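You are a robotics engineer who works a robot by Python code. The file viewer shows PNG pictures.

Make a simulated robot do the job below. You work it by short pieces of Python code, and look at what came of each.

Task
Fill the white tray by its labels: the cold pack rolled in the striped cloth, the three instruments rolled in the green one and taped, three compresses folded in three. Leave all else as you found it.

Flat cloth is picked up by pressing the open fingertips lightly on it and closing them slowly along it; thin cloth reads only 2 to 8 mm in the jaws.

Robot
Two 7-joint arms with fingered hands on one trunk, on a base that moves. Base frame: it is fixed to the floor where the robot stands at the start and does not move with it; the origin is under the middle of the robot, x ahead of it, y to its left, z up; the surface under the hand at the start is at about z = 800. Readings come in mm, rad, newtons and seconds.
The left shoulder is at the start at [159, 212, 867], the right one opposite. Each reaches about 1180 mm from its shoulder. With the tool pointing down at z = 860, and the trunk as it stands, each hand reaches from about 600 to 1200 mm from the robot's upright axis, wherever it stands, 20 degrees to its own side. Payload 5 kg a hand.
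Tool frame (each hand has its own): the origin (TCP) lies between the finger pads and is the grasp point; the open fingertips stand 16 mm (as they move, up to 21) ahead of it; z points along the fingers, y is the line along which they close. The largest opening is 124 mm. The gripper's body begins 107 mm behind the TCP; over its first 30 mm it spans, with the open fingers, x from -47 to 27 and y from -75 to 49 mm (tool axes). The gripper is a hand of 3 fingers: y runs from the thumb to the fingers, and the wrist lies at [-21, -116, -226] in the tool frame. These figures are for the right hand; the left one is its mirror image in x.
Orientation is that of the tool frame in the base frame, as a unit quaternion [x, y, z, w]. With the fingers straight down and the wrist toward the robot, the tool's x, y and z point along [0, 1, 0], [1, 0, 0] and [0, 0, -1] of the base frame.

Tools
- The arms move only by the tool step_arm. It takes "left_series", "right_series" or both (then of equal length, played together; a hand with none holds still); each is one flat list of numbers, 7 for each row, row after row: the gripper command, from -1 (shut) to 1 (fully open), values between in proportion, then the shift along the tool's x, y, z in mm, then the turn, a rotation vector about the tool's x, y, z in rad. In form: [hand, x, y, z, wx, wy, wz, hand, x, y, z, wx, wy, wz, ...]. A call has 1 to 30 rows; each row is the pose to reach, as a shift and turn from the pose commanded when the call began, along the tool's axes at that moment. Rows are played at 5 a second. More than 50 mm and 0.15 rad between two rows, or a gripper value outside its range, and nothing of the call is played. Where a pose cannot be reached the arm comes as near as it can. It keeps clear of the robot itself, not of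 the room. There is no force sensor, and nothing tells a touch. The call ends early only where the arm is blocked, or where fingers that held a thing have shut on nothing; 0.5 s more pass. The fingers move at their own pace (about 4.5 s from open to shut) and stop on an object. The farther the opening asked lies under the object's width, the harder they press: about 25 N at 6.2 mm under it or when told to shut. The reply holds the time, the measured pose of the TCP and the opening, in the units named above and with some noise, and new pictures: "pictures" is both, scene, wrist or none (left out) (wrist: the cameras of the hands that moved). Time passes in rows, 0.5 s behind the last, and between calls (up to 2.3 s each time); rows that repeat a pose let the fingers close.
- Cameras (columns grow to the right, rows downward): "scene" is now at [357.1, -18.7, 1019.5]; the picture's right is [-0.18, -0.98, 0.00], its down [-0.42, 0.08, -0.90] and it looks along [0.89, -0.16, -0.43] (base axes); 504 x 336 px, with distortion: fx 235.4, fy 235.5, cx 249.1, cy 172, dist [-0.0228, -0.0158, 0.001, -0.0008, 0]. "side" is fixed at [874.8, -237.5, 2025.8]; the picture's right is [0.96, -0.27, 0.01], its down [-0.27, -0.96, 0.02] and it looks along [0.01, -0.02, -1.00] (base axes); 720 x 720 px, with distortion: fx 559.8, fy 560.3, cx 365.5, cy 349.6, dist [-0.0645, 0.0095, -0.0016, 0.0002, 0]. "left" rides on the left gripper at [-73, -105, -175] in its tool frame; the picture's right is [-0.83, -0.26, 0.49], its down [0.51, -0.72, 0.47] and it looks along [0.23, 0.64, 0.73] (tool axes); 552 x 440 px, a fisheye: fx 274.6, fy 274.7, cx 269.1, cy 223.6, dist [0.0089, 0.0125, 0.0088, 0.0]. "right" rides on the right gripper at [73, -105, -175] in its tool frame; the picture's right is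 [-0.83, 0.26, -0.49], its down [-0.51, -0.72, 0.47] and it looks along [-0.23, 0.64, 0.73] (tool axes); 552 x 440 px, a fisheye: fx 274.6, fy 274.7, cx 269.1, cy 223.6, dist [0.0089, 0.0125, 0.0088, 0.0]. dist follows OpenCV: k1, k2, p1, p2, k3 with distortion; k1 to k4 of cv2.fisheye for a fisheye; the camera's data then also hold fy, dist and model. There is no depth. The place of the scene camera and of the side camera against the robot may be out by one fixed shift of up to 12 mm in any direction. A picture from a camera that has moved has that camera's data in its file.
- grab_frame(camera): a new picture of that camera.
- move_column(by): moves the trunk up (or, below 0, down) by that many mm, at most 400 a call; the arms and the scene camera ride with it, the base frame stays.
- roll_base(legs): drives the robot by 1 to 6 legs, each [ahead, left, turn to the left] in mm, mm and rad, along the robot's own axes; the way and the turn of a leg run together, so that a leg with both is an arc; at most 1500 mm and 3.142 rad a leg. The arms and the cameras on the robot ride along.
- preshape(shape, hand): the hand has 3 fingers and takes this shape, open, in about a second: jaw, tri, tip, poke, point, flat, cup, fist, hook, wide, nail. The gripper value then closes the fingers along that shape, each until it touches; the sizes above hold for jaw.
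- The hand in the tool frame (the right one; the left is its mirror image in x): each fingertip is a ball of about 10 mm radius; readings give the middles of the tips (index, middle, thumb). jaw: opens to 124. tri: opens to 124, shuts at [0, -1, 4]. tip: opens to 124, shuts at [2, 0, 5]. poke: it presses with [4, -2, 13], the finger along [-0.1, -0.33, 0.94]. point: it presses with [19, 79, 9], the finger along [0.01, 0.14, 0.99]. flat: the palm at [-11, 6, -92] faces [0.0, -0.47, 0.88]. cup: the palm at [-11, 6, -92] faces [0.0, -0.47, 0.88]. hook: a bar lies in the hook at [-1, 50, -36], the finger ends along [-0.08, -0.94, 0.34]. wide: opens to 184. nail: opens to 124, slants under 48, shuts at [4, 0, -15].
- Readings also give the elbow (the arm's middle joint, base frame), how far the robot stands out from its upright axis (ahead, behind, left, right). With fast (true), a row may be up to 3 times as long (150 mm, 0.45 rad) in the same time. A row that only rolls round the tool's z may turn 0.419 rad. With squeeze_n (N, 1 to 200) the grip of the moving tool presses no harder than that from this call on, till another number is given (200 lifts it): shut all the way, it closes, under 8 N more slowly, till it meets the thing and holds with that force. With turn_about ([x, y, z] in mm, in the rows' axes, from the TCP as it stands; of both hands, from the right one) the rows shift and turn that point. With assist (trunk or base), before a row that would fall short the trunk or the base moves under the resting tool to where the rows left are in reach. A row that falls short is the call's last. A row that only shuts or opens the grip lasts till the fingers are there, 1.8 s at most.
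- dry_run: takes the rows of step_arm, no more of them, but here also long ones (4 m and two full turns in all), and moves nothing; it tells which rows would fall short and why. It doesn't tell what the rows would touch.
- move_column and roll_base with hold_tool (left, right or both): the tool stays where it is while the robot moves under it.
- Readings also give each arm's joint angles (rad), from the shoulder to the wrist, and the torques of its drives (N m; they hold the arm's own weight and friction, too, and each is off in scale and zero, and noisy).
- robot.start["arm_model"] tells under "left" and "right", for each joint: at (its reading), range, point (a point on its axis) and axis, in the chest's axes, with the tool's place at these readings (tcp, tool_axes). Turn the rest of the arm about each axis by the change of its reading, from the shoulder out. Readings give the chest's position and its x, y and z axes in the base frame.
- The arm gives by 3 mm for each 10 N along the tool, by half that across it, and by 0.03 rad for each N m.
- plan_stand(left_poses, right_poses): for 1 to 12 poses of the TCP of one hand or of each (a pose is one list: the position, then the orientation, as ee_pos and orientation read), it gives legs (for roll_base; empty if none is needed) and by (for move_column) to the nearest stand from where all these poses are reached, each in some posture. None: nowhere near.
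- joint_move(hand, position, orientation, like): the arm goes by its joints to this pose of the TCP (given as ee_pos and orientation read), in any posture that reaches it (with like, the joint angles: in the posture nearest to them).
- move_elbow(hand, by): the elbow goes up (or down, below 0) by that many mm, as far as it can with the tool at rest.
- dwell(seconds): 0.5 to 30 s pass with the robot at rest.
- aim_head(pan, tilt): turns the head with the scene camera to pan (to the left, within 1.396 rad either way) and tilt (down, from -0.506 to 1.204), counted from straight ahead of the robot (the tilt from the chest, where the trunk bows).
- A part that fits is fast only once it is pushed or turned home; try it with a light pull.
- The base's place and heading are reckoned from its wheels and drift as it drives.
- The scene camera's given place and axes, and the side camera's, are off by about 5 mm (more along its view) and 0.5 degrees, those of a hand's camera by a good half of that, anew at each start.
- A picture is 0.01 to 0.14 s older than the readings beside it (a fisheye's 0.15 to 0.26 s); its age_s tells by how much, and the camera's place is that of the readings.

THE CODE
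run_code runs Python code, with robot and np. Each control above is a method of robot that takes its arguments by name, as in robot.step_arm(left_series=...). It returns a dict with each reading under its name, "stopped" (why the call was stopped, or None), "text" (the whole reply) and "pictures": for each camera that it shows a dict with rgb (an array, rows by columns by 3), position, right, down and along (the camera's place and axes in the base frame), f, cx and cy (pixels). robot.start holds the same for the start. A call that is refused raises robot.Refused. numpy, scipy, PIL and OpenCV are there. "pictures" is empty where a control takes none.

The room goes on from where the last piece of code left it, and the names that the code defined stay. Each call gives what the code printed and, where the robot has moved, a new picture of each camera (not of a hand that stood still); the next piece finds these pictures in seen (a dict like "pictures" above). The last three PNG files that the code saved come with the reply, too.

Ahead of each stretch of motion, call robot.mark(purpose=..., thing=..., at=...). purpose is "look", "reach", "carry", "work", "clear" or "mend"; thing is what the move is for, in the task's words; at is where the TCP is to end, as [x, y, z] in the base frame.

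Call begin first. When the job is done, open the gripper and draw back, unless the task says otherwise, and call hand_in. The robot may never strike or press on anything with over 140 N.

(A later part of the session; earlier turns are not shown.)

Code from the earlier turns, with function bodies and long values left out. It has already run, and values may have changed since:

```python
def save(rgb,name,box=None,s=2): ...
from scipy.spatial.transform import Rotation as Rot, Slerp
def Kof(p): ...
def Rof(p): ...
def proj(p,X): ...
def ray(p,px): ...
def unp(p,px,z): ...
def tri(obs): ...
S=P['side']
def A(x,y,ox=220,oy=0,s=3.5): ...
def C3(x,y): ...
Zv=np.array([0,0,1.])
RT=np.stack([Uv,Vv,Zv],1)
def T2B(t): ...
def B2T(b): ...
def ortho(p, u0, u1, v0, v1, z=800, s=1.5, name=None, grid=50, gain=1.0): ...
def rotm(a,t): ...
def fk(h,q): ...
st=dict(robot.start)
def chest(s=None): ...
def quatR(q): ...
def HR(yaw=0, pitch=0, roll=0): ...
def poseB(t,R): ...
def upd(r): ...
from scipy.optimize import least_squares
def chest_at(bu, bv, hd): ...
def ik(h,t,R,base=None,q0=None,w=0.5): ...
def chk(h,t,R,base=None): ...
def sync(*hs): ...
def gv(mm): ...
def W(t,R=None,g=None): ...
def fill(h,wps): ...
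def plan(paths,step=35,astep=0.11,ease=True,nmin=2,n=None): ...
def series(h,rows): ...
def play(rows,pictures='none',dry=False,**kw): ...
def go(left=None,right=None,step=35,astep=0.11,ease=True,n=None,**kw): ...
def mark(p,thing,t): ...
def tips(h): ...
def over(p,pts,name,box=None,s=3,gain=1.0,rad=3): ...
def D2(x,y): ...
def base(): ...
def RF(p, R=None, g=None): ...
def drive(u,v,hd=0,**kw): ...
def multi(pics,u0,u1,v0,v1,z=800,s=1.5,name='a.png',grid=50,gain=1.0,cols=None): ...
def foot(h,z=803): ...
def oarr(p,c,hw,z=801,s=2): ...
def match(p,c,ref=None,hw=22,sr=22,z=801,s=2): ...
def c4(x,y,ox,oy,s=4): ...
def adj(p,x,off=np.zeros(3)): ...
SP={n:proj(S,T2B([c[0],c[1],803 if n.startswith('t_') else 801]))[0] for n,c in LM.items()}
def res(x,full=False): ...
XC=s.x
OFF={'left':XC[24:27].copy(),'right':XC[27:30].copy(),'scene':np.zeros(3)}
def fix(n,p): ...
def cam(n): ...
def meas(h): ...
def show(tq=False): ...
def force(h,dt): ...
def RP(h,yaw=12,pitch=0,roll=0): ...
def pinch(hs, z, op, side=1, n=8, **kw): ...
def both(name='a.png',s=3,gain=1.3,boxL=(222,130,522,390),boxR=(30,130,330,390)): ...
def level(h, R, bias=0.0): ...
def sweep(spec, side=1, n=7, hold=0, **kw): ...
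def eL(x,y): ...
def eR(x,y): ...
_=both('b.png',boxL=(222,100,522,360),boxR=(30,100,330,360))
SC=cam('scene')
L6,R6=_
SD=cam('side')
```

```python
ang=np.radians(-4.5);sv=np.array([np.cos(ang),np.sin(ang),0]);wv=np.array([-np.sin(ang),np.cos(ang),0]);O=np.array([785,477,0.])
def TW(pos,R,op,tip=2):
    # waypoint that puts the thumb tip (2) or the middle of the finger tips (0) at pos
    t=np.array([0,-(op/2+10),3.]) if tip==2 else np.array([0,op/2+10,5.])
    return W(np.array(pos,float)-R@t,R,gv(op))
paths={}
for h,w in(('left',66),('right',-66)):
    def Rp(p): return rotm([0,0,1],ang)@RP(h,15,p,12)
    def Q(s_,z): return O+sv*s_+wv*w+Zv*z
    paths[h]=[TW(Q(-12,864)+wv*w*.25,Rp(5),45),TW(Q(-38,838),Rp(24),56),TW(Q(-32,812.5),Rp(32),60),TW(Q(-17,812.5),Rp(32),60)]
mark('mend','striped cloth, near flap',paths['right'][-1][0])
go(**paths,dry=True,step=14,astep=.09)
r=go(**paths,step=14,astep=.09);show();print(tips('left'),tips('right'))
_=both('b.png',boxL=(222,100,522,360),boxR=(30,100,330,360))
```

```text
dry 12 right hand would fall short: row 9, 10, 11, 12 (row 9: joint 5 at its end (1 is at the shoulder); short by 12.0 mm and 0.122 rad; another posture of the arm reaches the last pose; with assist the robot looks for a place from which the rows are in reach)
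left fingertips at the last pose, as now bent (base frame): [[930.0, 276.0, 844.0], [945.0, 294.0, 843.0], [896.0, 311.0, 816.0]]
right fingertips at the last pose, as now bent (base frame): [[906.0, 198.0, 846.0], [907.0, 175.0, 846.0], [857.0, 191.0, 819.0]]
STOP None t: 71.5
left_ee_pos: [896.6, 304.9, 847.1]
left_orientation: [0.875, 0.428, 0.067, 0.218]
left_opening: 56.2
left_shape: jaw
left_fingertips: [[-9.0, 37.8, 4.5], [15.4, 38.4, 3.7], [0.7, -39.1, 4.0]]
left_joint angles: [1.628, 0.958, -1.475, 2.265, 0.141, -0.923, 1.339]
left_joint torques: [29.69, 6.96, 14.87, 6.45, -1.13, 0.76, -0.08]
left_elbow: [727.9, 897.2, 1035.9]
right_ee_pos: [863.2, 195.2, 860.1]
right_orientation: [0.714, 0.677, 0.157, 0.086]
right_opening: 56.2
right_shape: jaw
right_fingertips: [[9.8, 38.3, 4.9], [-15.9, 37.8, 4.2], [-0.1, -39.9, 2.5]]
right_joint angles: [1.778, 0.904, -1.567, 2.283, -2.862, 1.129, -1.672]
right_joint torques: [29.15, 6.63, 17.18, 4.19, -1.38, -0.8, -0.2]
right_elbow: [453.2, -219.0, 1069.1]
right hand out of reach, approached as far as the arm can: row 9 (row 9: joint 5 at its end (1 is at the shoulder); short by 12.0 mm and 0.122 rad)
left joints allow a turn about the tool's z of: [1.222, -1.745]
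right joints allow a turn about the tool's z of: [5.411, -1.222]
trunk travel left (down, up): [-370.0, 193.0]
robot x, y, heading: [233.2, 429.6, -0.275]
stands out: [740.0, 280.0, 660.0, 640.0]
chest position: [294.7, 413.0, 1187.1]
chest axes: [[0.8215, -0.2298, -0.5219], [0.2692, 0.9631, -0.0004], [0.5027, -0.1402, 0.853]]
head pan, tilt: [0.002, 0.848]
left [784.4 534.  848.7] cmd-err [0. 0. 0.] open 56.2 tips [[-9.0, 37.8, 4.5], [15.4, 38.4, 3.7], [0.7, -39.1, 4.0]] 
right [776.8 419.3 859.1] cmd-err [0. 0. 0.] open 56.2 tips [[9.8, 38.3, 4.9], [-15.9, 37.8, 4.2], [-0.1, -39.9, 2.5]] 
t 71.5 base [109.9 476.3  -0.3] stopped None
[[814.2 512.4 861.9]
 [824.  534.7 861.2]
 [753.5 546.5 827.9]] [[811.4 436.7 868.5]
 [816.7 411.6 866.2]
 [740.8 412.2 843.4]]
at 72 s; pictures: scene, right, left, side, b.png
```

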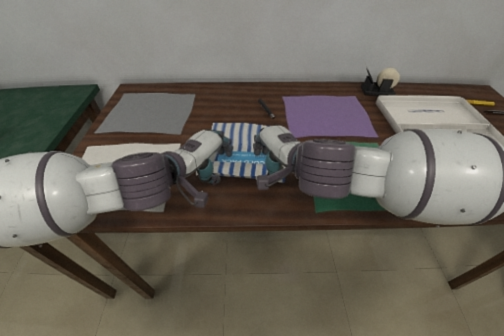

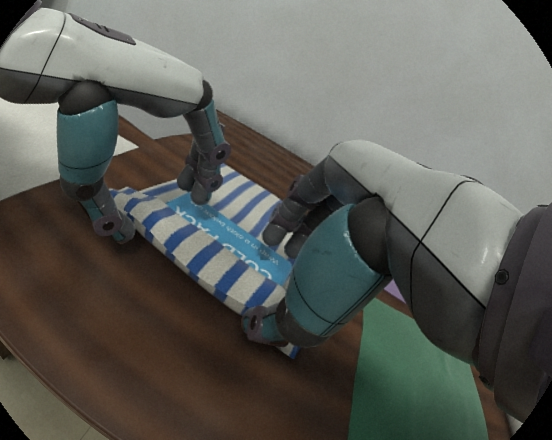

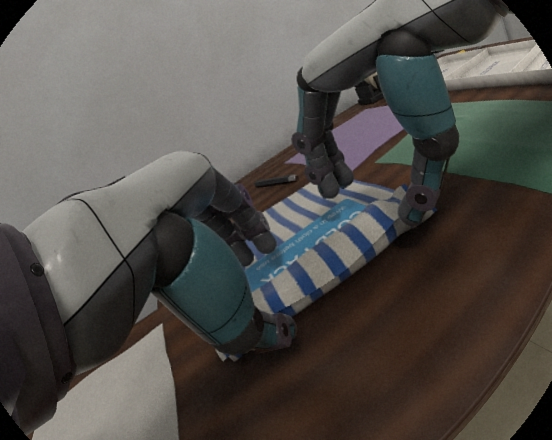

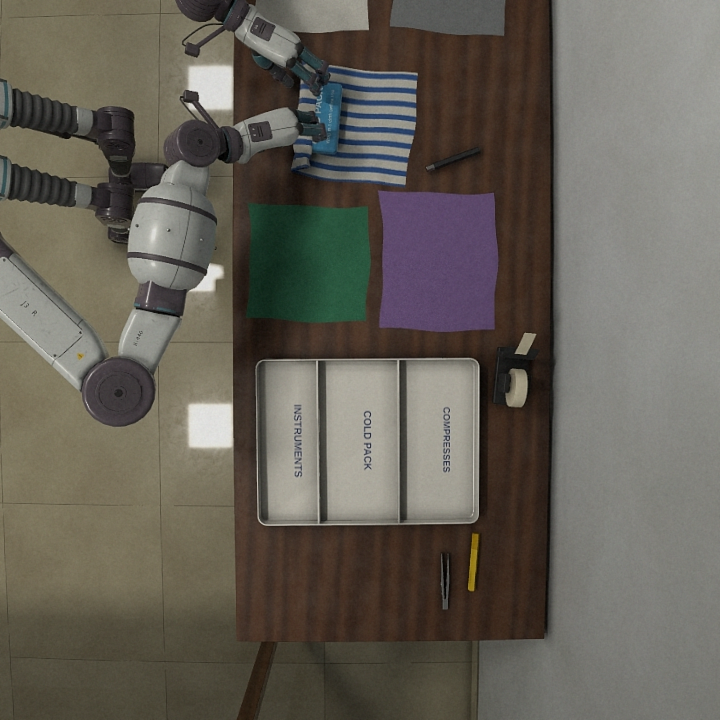

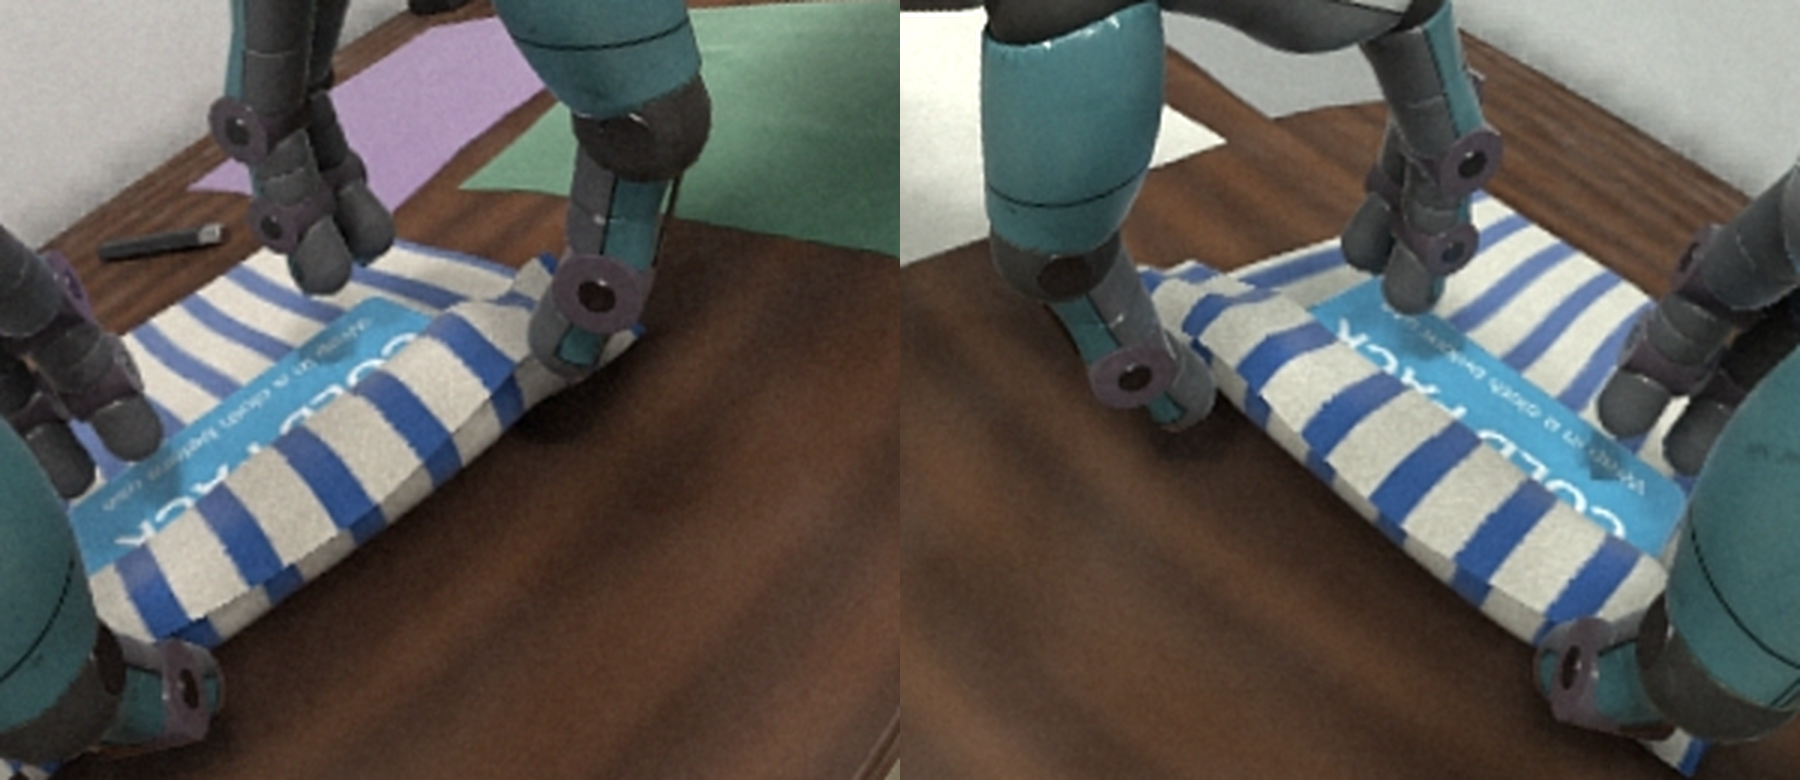

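```python
class Short(Exception): pass
def okrun(rows):
    n=len(next(iter(rows.values())));idx=np.unique(np.linspace(0,n-1,min(n,30)).round().astype(int))
    r=robot.dry_run(**{h+'_series':series(h,[v[i] for i in idx]) for h,v in rows.items()});t=r['text']
    return t.startswith('every row is in reach'),t.split('\n')[0] if t.startswith('every') else '\n'.join(l for l in t.split('\n') if 'fingertips' not in l)
def go(left=None,right=None,step=35,astep=0.11,ease=True,n=None,dry=False,**kw):
    paths={h:w for h,w in(('left',left),('right',right)) if w is not None}
    rows=plan(paths,step,astep,ease,n=n);ok,t=okrun(rows)
    if dry: print('dry',len(next(iter(rows.values()))),t);return ok
    if not ok: raise Short(t)
    r=play(rows,**kw)
    if r['stopped']: show();raise Short(r['stopped'])
    return r
def Qp(w,s_,z): return O+sv*s_+wv*w+Zv*z
for yaw,p,ro,op in[(15,20,12,84),(15,22,5,80),(25,25,0,70),(25,25,12,70),(30,30,5,60),(20,22,8,76)]:
    R_=rotm([0,0,1],ang)@RP('right',yaw,p,ro)
    print(yaw,p,ro,end=' ');go(right=[TW(Qp(-66,-32,812.5),R_,op),TW(Qp(-66,-17,812.5),R_,op),TW(Qp(-66,-14,840),R_,op)],dry=True,step=14)
```

```text
15 20 12 dry 7 right hand would fall short: row 2, 3 (row 2: joint 5 at its end (1 is at the shoulder); short by 6.0 mm and 0.0 rad; another posture of the arm reaches the last pose; with assist the robot looks for a place from which the rows are in reach)
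15 22 5 dry 7 right hand would fall short: row 1, 2, 3, 4, 5, 6, 7 (row 1: joint 5 at its end (1 is at the shoulder); short by 5.0 mm and 0.017 rad; another posture of the arm reaches the last pose; with assist the robot looks for a place from which the rows are in reach)
25 25 0 dry 8 right hand would fall short: row 1, 2, 3, 4, 5, 6, 7, 8 (row 1: joint 5 at its end (1 is at the shoulder); short by 4.0 mm and 0.017 rad; another posture of the arm reaches the last pose; with assist the robot looks for a place from which the rows are in reach)
25 25 12 dry 7 right hand would fall short: row 2 (row 2: joint 5 at its end (1 is at the shoulder); short by 12.0 mm and 0.052 rad; another posture of the arm reaches the last pose; with assist the robot looks for a place from which the rows are in reach)
30 30 5 dry 8 right hand would fall short: row 1, 2, 3, 4, 5, 6, 7, 8 (row 1: joint 5 at its end (1 is at the shoulder); short by 5.0 mm and 0.035 rad; another posture of the arm reaches the last pose; with assist the robot looks for a place from which the rows are in reach)
20 22 8 dry 7 right hand would fall short: row 2, 3, 4, 5 (row 2: joint 5 at its end (1 is at the shoulder); short by 8.0 mm and 0.035 rad; another posture of the arm reaches the last pose; with assist the robot looks for a place from which the rows are in reach)
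at 72 s; pictures: scene, side
```

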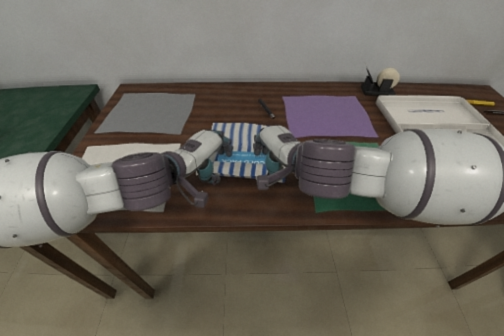

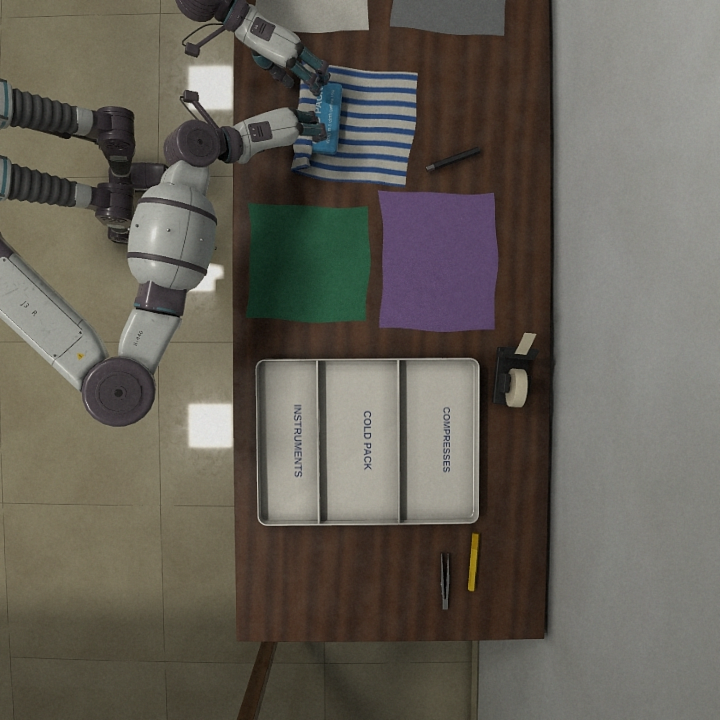

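```python
def worldfk(h,q):
    c,Rc=chest();c=B2T(c);Rc=RT.T@Rc;p,R,pts,_=fk(h,q);return Rc@p+c,Rc@R,pts@Rc.T+c
def simjm(h,q0,q1,n=9):
    for f in np.linspace(0,1,n):
        q=q0+(q1-q0)*f;p,R,pts=worldfk(h,q);print('  %.2f'%f,'tcp',p,'cam',p+R@np.array([73,-105,-175]),'wrist',pts[5],'elb',pts[3])
qa=np.array(st['right_joint angles'])
for t,R_ in[([790,270,930],HR(55,15)),([770,250,950],HR(45,20)),([800,300,920],HR(70,15))]:
    q1,e,a,el=ik('right',np.array(t,float),R_,q0=qa);print(t,np.round(q1,2).tolist(),round(e),el)
    tgt=TW(Qp(-90,-42,860),rotm([0,0,1],ang)@RP('right',18,30,12),60)
    q2,e,a,el=ik('right',tgt[0],tgt[1],q0=np.array([1.7,.95,-1.5,2.27,0,-.95,1.5]));print(tgt[0],np.round(q2,2).tolist(),round(e),el)
    q3,e,a,el=ik('right',np.array(t,float),R_,q0=np.r_[q1[:4],q1[4]+np.pi,-q1[5],q1[6]+np.pi]);print(np.round(q3,2).tolist())
    simjm('right',q1,q3,5)
# range of the other posture
for u,v in[(700,390),(1020,390)]:
    for R_,nm in[(HR(12,-40),'p-40'),(HR(12,0),'p0'),(HR(12,40),'p40'),(HR(90,0),'y90'),(HR(-30,0),'y-30')]:
        q,e,a,el=ik('right',np.array([u,v,815.]),R_,q0=np.array([1.9,.9,-1.6,2.2,.6,-1.2,1.4]));print(u,nm,np.round(q,2).tolist(),round(e),round(a))
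```

```text
[790, 270, 930] [2.79, 1.06, -2.55, 2.12, -1.69, 0.19, -2.98] 7 [ 403.8 -143.4 1310.4]
[768.5 399.8 881.7] [1.64, 0.97, -1.45, 2.36, 0.09, -1.11, 1.38] 0 [ 455.3 -111.6 1042. ]
[2.15, 1.23, -1.74, 2.04, 1.74, -0.55, -0.28]
  0.00 tcp [787.3 276.3 927.6] cam [ 630.   215.3 1063.7] wrist [ 684.7  138.1 1115.1] elb [ 403.8 -143.4 1310.4]
  0.25 tcp [ 808.3  363.1 1037.8] cam [ 722.9  225.2 1181.6] wrist [ 694.3  148.1 1112.1] elb [ 409.3 -151.1 1272.1]
  0.50 tcp [ 905.5  297.8 1085.2] cam [ 802.   112.3 1128.1] wrist [ 701.7  147.8 1112. ] elb [ 407.  -159.  1236.1]
  0.75 tcp [908.6 222.8 984.4] cam [ 726.   109.3 1012. ] wrist [ 707.   137.5 1114.1] elb [ 397.7 -166.8 1203.8]
  1.00 tcp [790. 270. 930.] cam [ 646.   191.7 1071.9] wrist [ 709.8  118.3 1117.9] elb [ 382.5 -174.6 1176.4]
[770, 250, 950] [2.65, 1.29, -2.31, 2.17, -1.72, 0.32, -2.98] 0 [ 339.4 -187.  1237.5]
[768.5 399.8 881.7] [1.64, 0.97, -1.45, 2.36, 0.09, -1.11, 1.38] 0 [ 455.3 -111.6 1042. ]
[2.13, 1.35, -1.71, 2.17, 1.43, -0.47, 0.08]
  0.00 tcp [769.9 250.3 949.9] cam [ 605.9  190.5 1078.3] wrist [ 652.8  104.2 1122.3] elb [ 339.4 -187.  1237.5]
  0.25 tcp [ 769.2  328.7 1065.6] cam [ 685.2  178.2 1197.1] wrist [ 654.4  108.5 1121.2] elb [ 340.7 -188.6 1219.6]
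  0.50 tcp [ 852.9  269.6 1120. ] cam [ 756.4   76.  1133.5] wrist [ 655.   109.6 1120.9] elb [ 339.3 -190.4 1202.7]
  0.75 tcp [ 868.6  206.1 1024.8] cam [ 681.7   96.7 1017.7] wrist [ 654.7  107.8 1121.3] elb [ 335.3 -192.3 1187. ]
  1.00 tcp [770. 250. 950.] cam [ 606.3  189.5 1078.5] wrist [ 653.5  103.4 1122.3] elb [ 329.2 -194.3 1172.9]
[800, 300, 920] [2.75, 0.96, -2.55, 2.1, -1.8, 0.09, -2.98] 18 [ 442.5 -116.  1323.1]
[768.5 399.8 881.7] [1.64, 0.97, -1.45, 2.36, 0.09, -1.11, 1.38] 0 [ 455.3 -111.6 1042. ]
[2.03, 1.13, -1.6, 1.91, 2.04, -0.69, -0.72]
  0.00 tcp [793.1 314.8 913. ] cam [ 634.7  236.3 1038.5] wrist [ 695.1  170.1 1098. ] elb [ 442.5 -116.  1323.1]
  0.25 tcp [ 832.1  398.5 1025.6] cam [ 732.2  265.7 1164.7] wrist [ 716.   183.7 1097. ] elb [ 452.4 -124.5 1275.8]
  0.50 tcp [ 945.9  319.4 1065.3] cam [ 831.7  146.1 1127.9] wrist [ 734.4  182.1 1099.3] elb [ 452.2 -133.4 1230.5]
  0.75 tcp [938.8 238.5 949.3] cam [ 766.9  119.8 1007.1] wrist [ 750.1  164.8 1103.3] elb [ 442.9 -142.8 1189.2]
  1.00 tcp [800. 300. 920.] cam [ 681.2  187.1 1061.9] wrist [ 761.8  132.7 1107.9] elb [ 425.7 -152.4 1153.4]
700 p-40 [2.03, 0.7, -1.7, 1.91, 1.48, -1.44, 1.01] 0 0
700 p0 [1.82, 0.9, -1.6, 2.33, 0.63, -1.32, 1.33] 0 0
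700 p40 [1.34, 0.98, -1.53, 2.42, -0.53, -1.24, 1.57] 0 0
700 y90 [1.64, 0.92, -1.29, 2.03, 1.61, -1.04, -0.6] 0 0
700 y-30 [2.15, 0.64, -1.95, 2.28, 0.83, -1.68, 2.24] 0 0
1020 p-40 [1.97, 0.14, -1.51, 0.56, 1.47, -1.52, 0.21] 0 0
1020 p0 [1.87, 0.58, -1.47, 1.45, 0.92, -1.01, 0.8] 0 0
1020 p40 [1.61, 0.72, -1.43, 1.7, -0.23, -0.76, 1.55] 0 0
1020 y90 [1.76, 0.37, -1.08, 0.89, 1.68, -1.37, -1.19] 0 0
1020 y-30 [1.96, 0.45, -1.61, 1.4, 0.79, -1.41, 1.59] 0 0
at 72 s; pictures: none, as the robot has not moved
```

```python
def jm(h,t,R,like):
    r=upd(robot.joint_move(hand=h,position=[float(x) for x in T2B(np.array(t)-OFF[h])],orientation=[float(x) for x in Rot.from_matrix(RT@R).as_quat()],like=[float(x) for x in like]));sync(h);return r
def Rp(h,p): return rotm([0,0,1],ang)@RP(h,15,p,12)
mark('mend','right wrist posture, for the striped cloth',[770,330,905])
r=go(right=[W([778,390,890],HR(18,12,8)),W([775,290,925],HR(38,14,5),gv(60))],step=35)
print(st['right_joint angles'])
tg=(np.array([770,335,905.]),HR(25,25,8))
q2,e,a,el=ik('right',tg[0],tg[1],q0=np.array([1.8,1.05,-1.5,2.27,0.4,-.9,1.1]));print(np.round(q2,2).tolist(),e)
simjm('right',np.array(st['right_joint angles']),q2,6)
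r=jm('right',tg[0],tg[1],q2);show();print(st['right_joint angles'])
```

```text
[2.059, 1.237, -1.651, 2.168, -1.948, 0.599, -2.667]
[1.68, 1.19, -1.39, 2.31, 0.42, -0.71, 1.2] 0.008311289867244777
  0.00 tcp [777.9 288.8 926.2] cam [ 626.7  247.1 1075.7] wrist [ 668.8  155.6 1113.6] elb [ 379.3 -176.3 1162.2]
  0.20 tcp [ 734.6  394.9 1013.1] cam [ 672.8  253.2 1165. ] wrist [ 657.8  168.5 1100.3] elb [ 381.8 -174.6 1149.1]
  0.40 tcp [ 773.2  400.7 1098. ] cam [ 742.2  189.4 1135.1] wrist [ 646.   180.6 1087.9] elb [ 383.2 -172.9 1135.6]
  0.60 tcp [ 830.6  352.6 1080.3] cam [ 720.9  177.3 1015.3] wrist [ 633.5  191.8 1076.3] elb [ 383.5 -171.3 1121.8]
  0.80 tcp [829.2 324.8 987.9] cam [627.7 247.4 968.4] wrist [ 620.3  202.1 1065.6] elb [ 382.7 -169.6 1107.6]
  1.00 tcp [770. 335. 905.] cam [ 592.9  314.6 1028.3] wrist [ 606.5  211.6 1055.9] elb [ 380.8 -167.9 1093.3]
left [784.5 533.7 848.7] cmd-err [ 0.1 -0.3  0. ] open 56.2 tips [[-9.0, 37.8, 4.5], [15.4, 38.4, 3.7], [0.7, -39.1, 4.0]] 
right [769.8 334.7 905.2] cmd-err [0. 0. 0.] open 59.3 tips [[9.4, 39.4, 5.3], [-15.6, 38.8, 4.6], [0.4, -41.7, 2.9]] 
t 79.2 base [109.8 476.3  -0.3] stopped None
[1.621, 1.19, -1.321, 2.307, 0.447, -0.712, 1.162]
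at 79 s; pictures: scene, right, side
```

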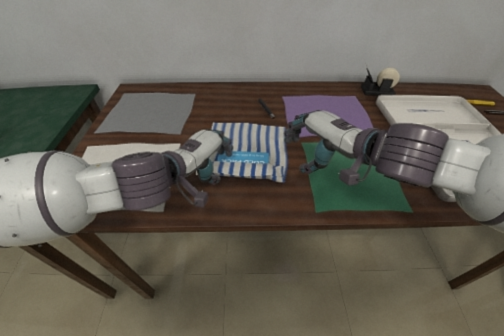

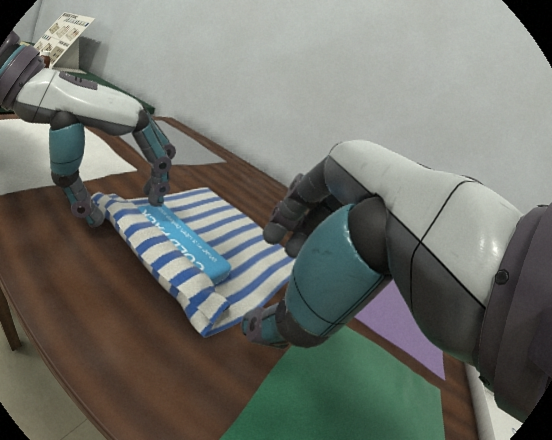

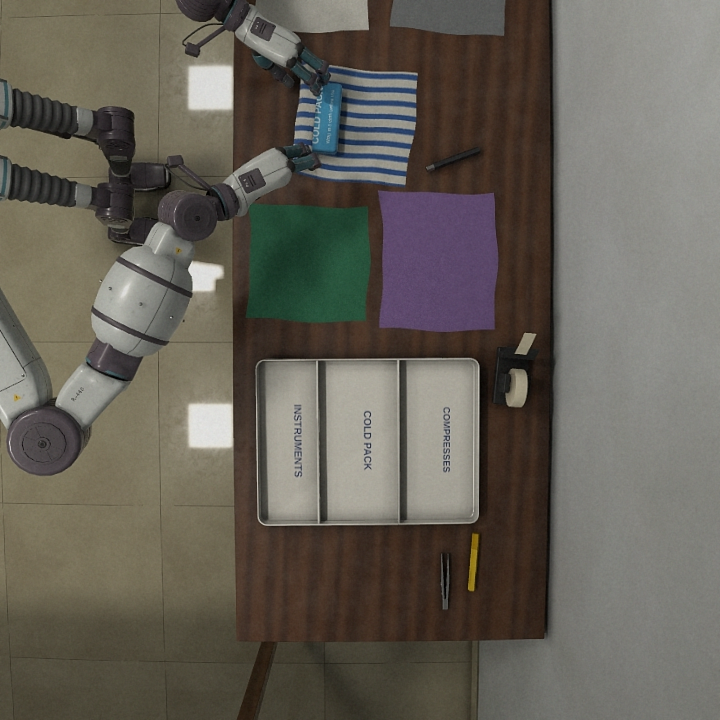

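```python
TZ=799.0
def sideLM(name):
    z=803 if name.startswith('t_') else 801
    return B2T(unp(fix('side',S),SP[name],z+XC[33])[0])
def camoff(p,names,ref=None,thr=0.85,verbose=True):
    ref=ref or fix('side',S);o=[]
    for nme in names:
        X=sideLM(nme) if isinstance(nme,str) else np.array(nme,float)
        px=proj(p,T2B(X))[0]
        if not(8<px[0]<p['rgb'].shape[1]-8 and 8<px[1]<p['rgb'].shape[0]-8): continue
        mx,d=match(p,X[:2],ref=ref,z=X[2],hw=18,sr=20)
        if mx>thr: o.append((nme,X,proj(p,T2B(X+np.r_[d,0]))[0],d))
    if verbose: print([(a,np.round(d,1).tolist()) for a,_,_,d in o])
    if len(o)<2: return None
    def f(x):
        q=dict(p);q['position']=p['position']+T2B(x);return np.r_[np.concatenate([proj(q,T2B(X))[0]-px for _,X,px,_ in o]),x/8]
    s=least_squares(f,np.zeros(3),loss='soft_l1');return s.x
Rc_=cam('right');print(camoff(Rc_,['g0','g1','g2','g3','p0','p1','p3','w2','w3','y2','y3']))
Lc_=cam('left');print(camoff(Lc_,['g0','g1','g2','g3','p0','p1','p3','w2','w3','y2','y3']))
paths={}
paths['left']=[TW(Qp(66,-35,826),Rp('left',29),60),TW(Qp(66,-33,820),Rp('left',32),60),TW(Qp(66,-30,815),Rp('left',32),60)]
paths['right']=[TW(Qp(-100,-45,860),Rp('right',30),60),TW(Qp(-68,-38,828),Rp('right',32),60),TW(Qp(-66,-30,815),Rp('right',32),60)]
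mark('mend','striped cloth, near flap',paths['right'][-1][0])
r=go(**paths,step=22,astep=.09);show();print(tips('left'),tips('right'))
_=both('b.png',boxL=(222,100,522,400),boxR=(30,100,330,400))
```

```text
[('p3', [-5.199999809265137, -7.900000095367432]), ('w2', [-1.2000000476837158, -12.300000190734863]), ('y2', [-11.0, -19.200000762939453])]
[ 0.3 11.6  2.3]
[('p1', [7.0, -1.2999999523162842]), ('p3', [1.5, -1.2000000476837158]), ('w2', [4.699999809265137, 1.600000023841858]), ('y3', [4.199999809265137, 1.399999976158142])]
[-1.2 -0.3 -1.3]
left [790.6 532.6 838.1] cmd-err [-0.2 -0.3  0.1] open 59.3 tips [[-9.1, 40.6, 5.0], [15.7, 39.1, 4.2], [0.5, -41.4, 4.3]] 
right [782.2 420.3 837.8] cmd-err [ 0.2 -0.5 -0.2] open 59.3 tips [[9.4, 39.4, 5.3], [-15.6, 38.8, 4.6], [0.4, -41.7, 2.9]] 
t 81.0 base [109.8 476.3  -0.3] stopped None
[[821.7 510.1 855. ]
 [830.  533.5 853.6]
 [759.7 545.3 813.3]] [[815.5 437.8 853.7]
 [820.8 413.4 853.1]
 [748.5 413.2 814.1]]
at 81 s; pictures: scene, right, left, side, b.png
```

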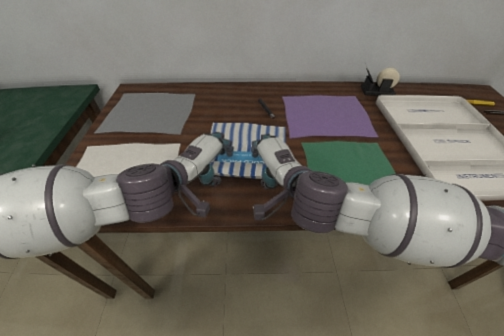

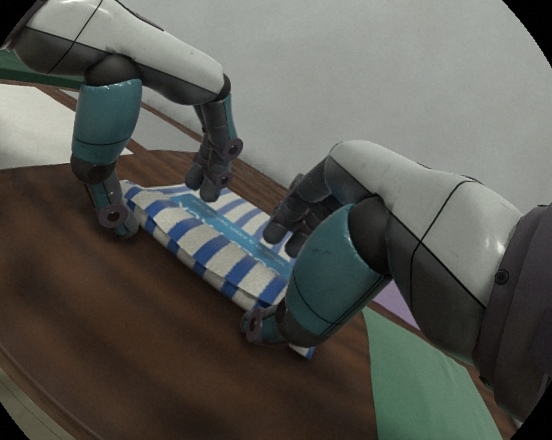

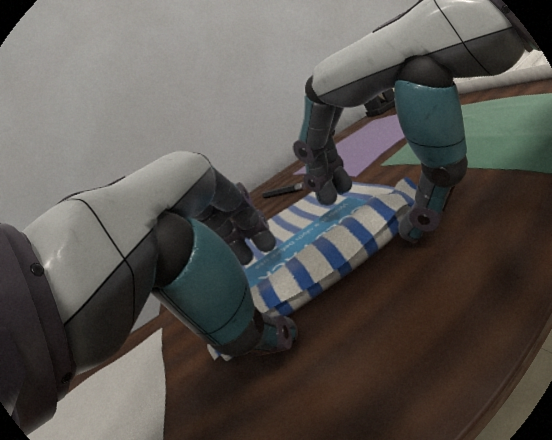

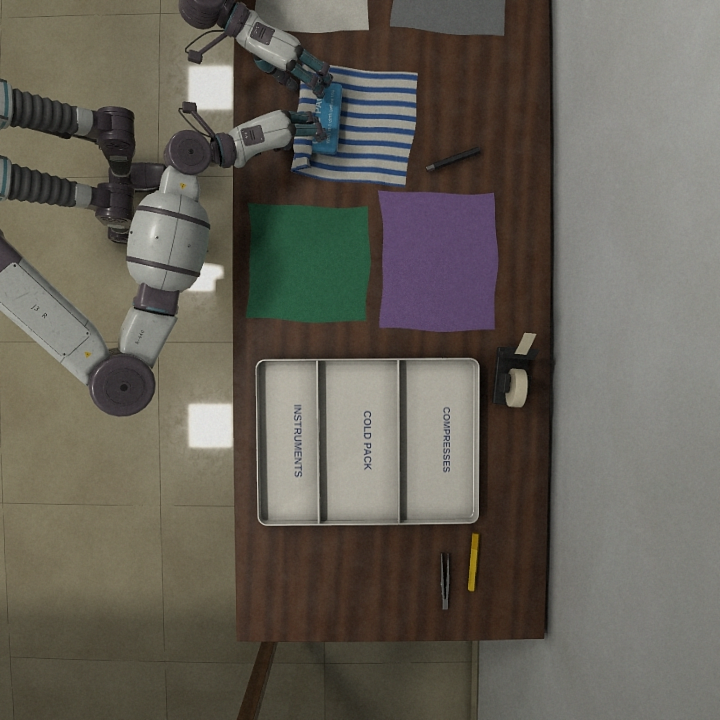

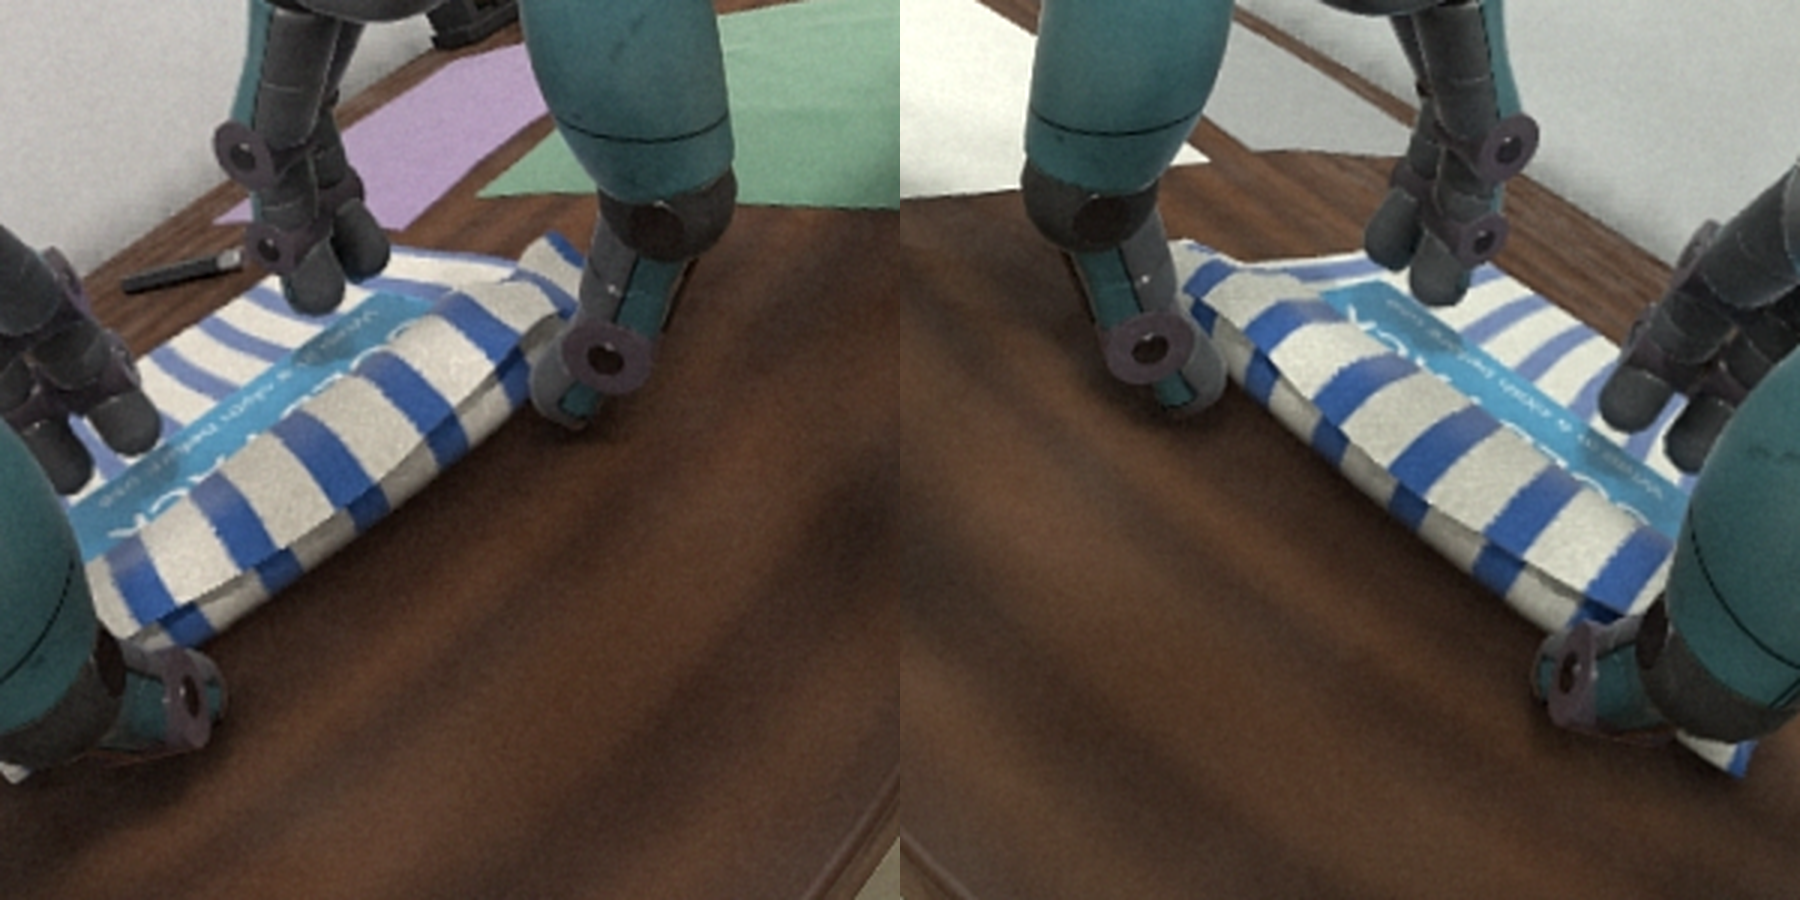

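```python
PICS2=[('right',Rc_,dict(OFF)),('left',Lc_,dict(OFF))]
paths={}
for h,w in(('left',66),('right',-72)):
    paths[h]=[TW(Qp(w,-17,813),Rp(h,32),60),TW(Qp(w,-16,826),Rp(h,32),60),TW(Qp(w,-11,839),Rp(h,30),60),TW(Qp(w,0,848),Rp(h,28),60)]
mark('work','striped cloth, near flap',paths['right'][-1][0])
r=go(**paths,step=7,astep=.09);show();print(tips('left'),tips('right'))
_=both('b.png',boxL=(222,100,522,400),boxR=(30,100,330,400))
```

```text
left [822.7 529.7 868.3] cmd-err [ 0.5 -0.8 -0.5] open 59.7 tips [[-9.1, 40.6, 5.0], [15.7, 39.1, 4.2], [0.5, -41.4, 4.3]] 
right [813.  411.9 868.3] cmd-err [ 0.1 -0.5 -0.5] open 59.3 tips [[9.4, 39.4, 5.3], [-15.6, 38.8, 4.6], [0.4, -41.7, 2.9]] 
t 83.5 base [109.8 476.3  -0.3] stopped None
[[854.8 507.1 883. ]
 [863.  530.5 881.3]
 [790.2 542.4 845.6]] [[847.4 429.4 881.9]
 [852.6 404.9 880.9]
 [777.8 404.8 847. ]]
at 84 s; pictures: scene, right, left, side, b.png
```

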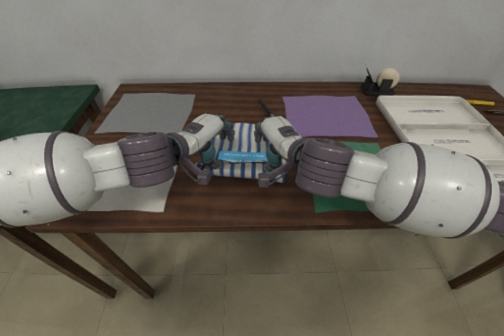

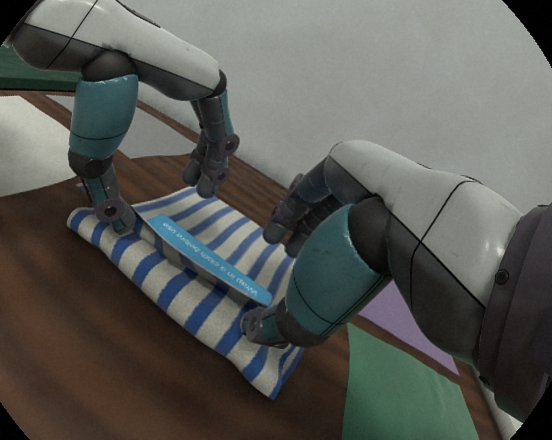

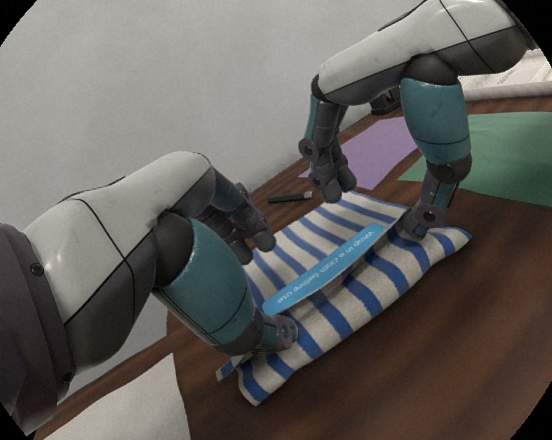

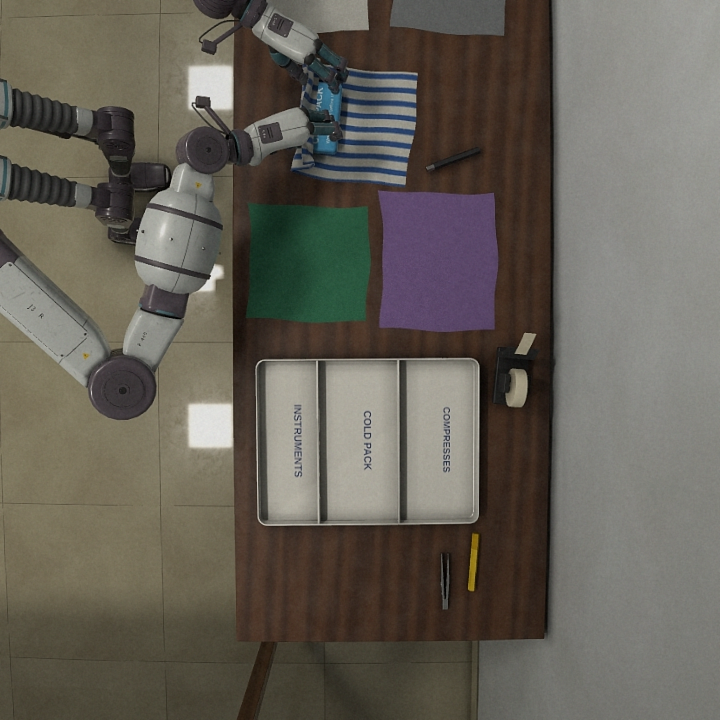

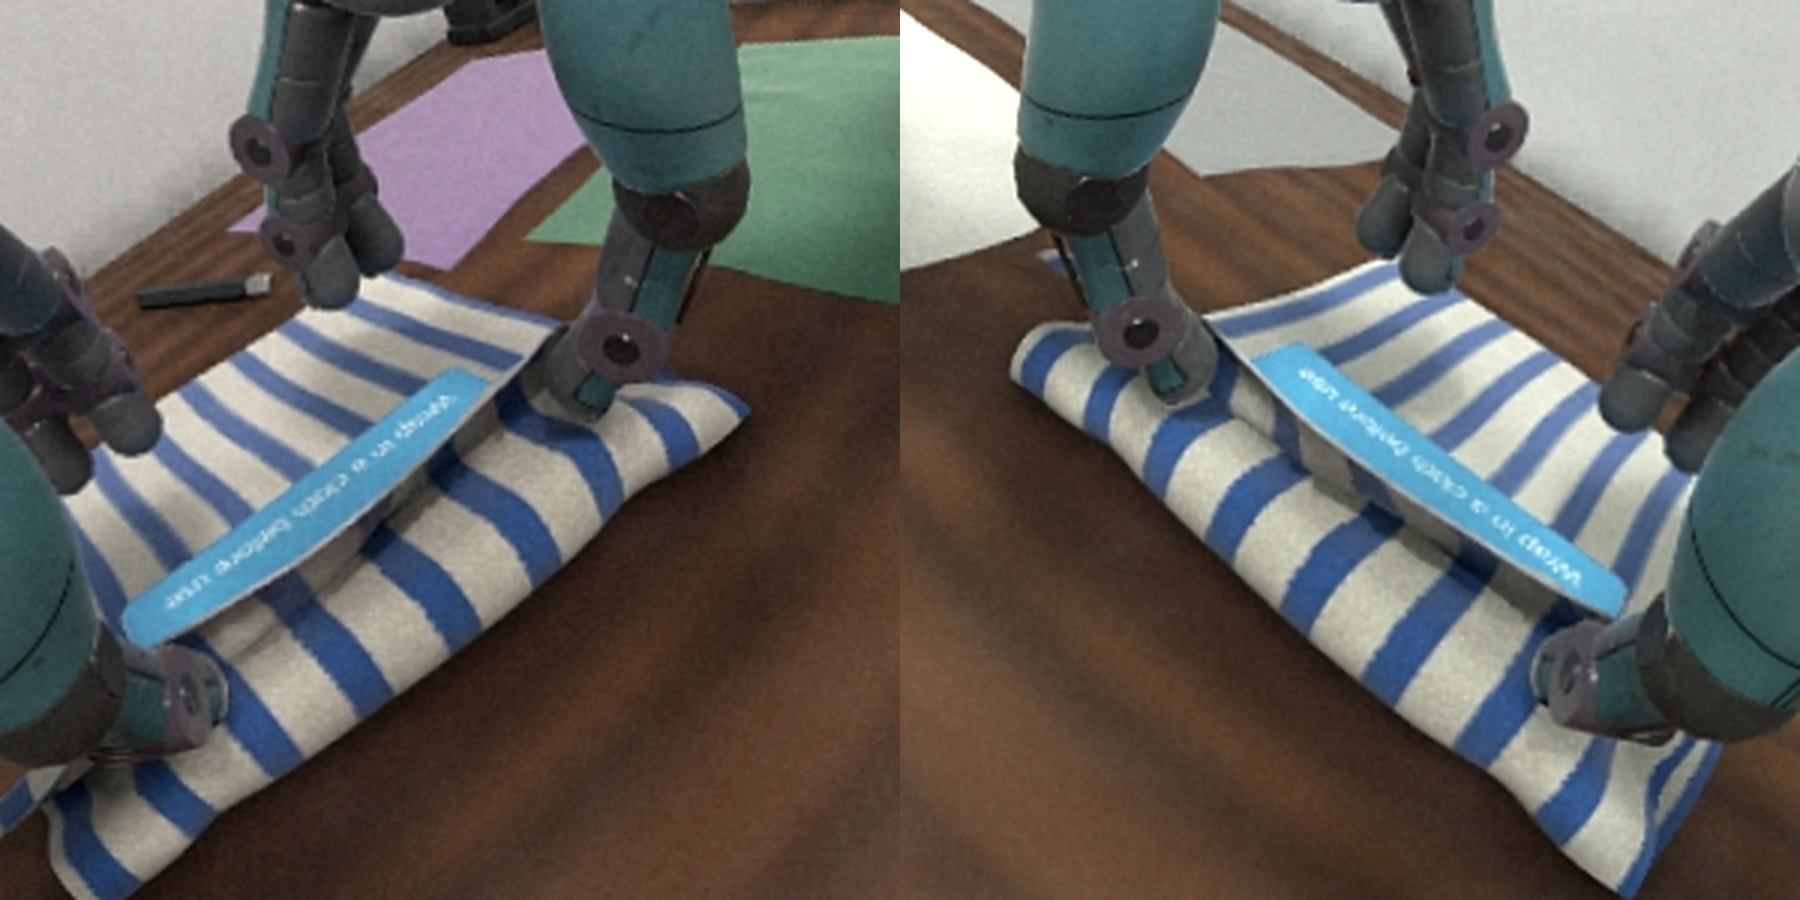

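```python
paths={}
for h,w in(('left',66),('right',-72)):
    paths[h]=[TW(Qp(w,22,849),Rp(h,22),60),TW(Qp(w*1.03,50,848),Rp(h,14),60),TW(Qp(w*1.06,75,848),Rp(h,8),60),TW(Qp(w*1.15,100,866),Rp(h,3),60)]
mark('work','striped cloth, near flap',paths['right'][-1][0])
r=go(**paths,step=11,astep=.09);show();print(tips('left'),tips('right'))
L7,R7=both('b.png',boxL=(222,100,552,440),boxR=(0,100,330,440),s=2.6)
SC=cam('scene');save(SC['rgb'],'c.png',(180,110,310,200),9)
```

```text
left [928.1 531.8 870.8] cmd-err [-0.2 -0.3 -0.1] open 59.7 tips [[-9.1, 40.6, 5.0], [15.7, 39.1, 4.2], [0.5, -41.4, 4.3]] 
right [917.4 392.7 870.2] cmd-err [-0.1 -0.6 -0.7] open 59.3 tips [[9.4, 39.4, 5.3], [-15.6, 38.8, 4.6], [0.4, -41.7, 2.9]] 
t 86.5 base [109.8 476.3  -0.3] stopped None
[[963.2 508.8 869.8]
 [970.2 532.2 865.7]
 [889.3 545.3 864.4]] [[954.4 409.7 868.6]
 [958.4 385.4 864.6]
 [876.3 386.2 865.6]]
at 86 s; pictures: scene, right, left, side, b.png, c.png
```

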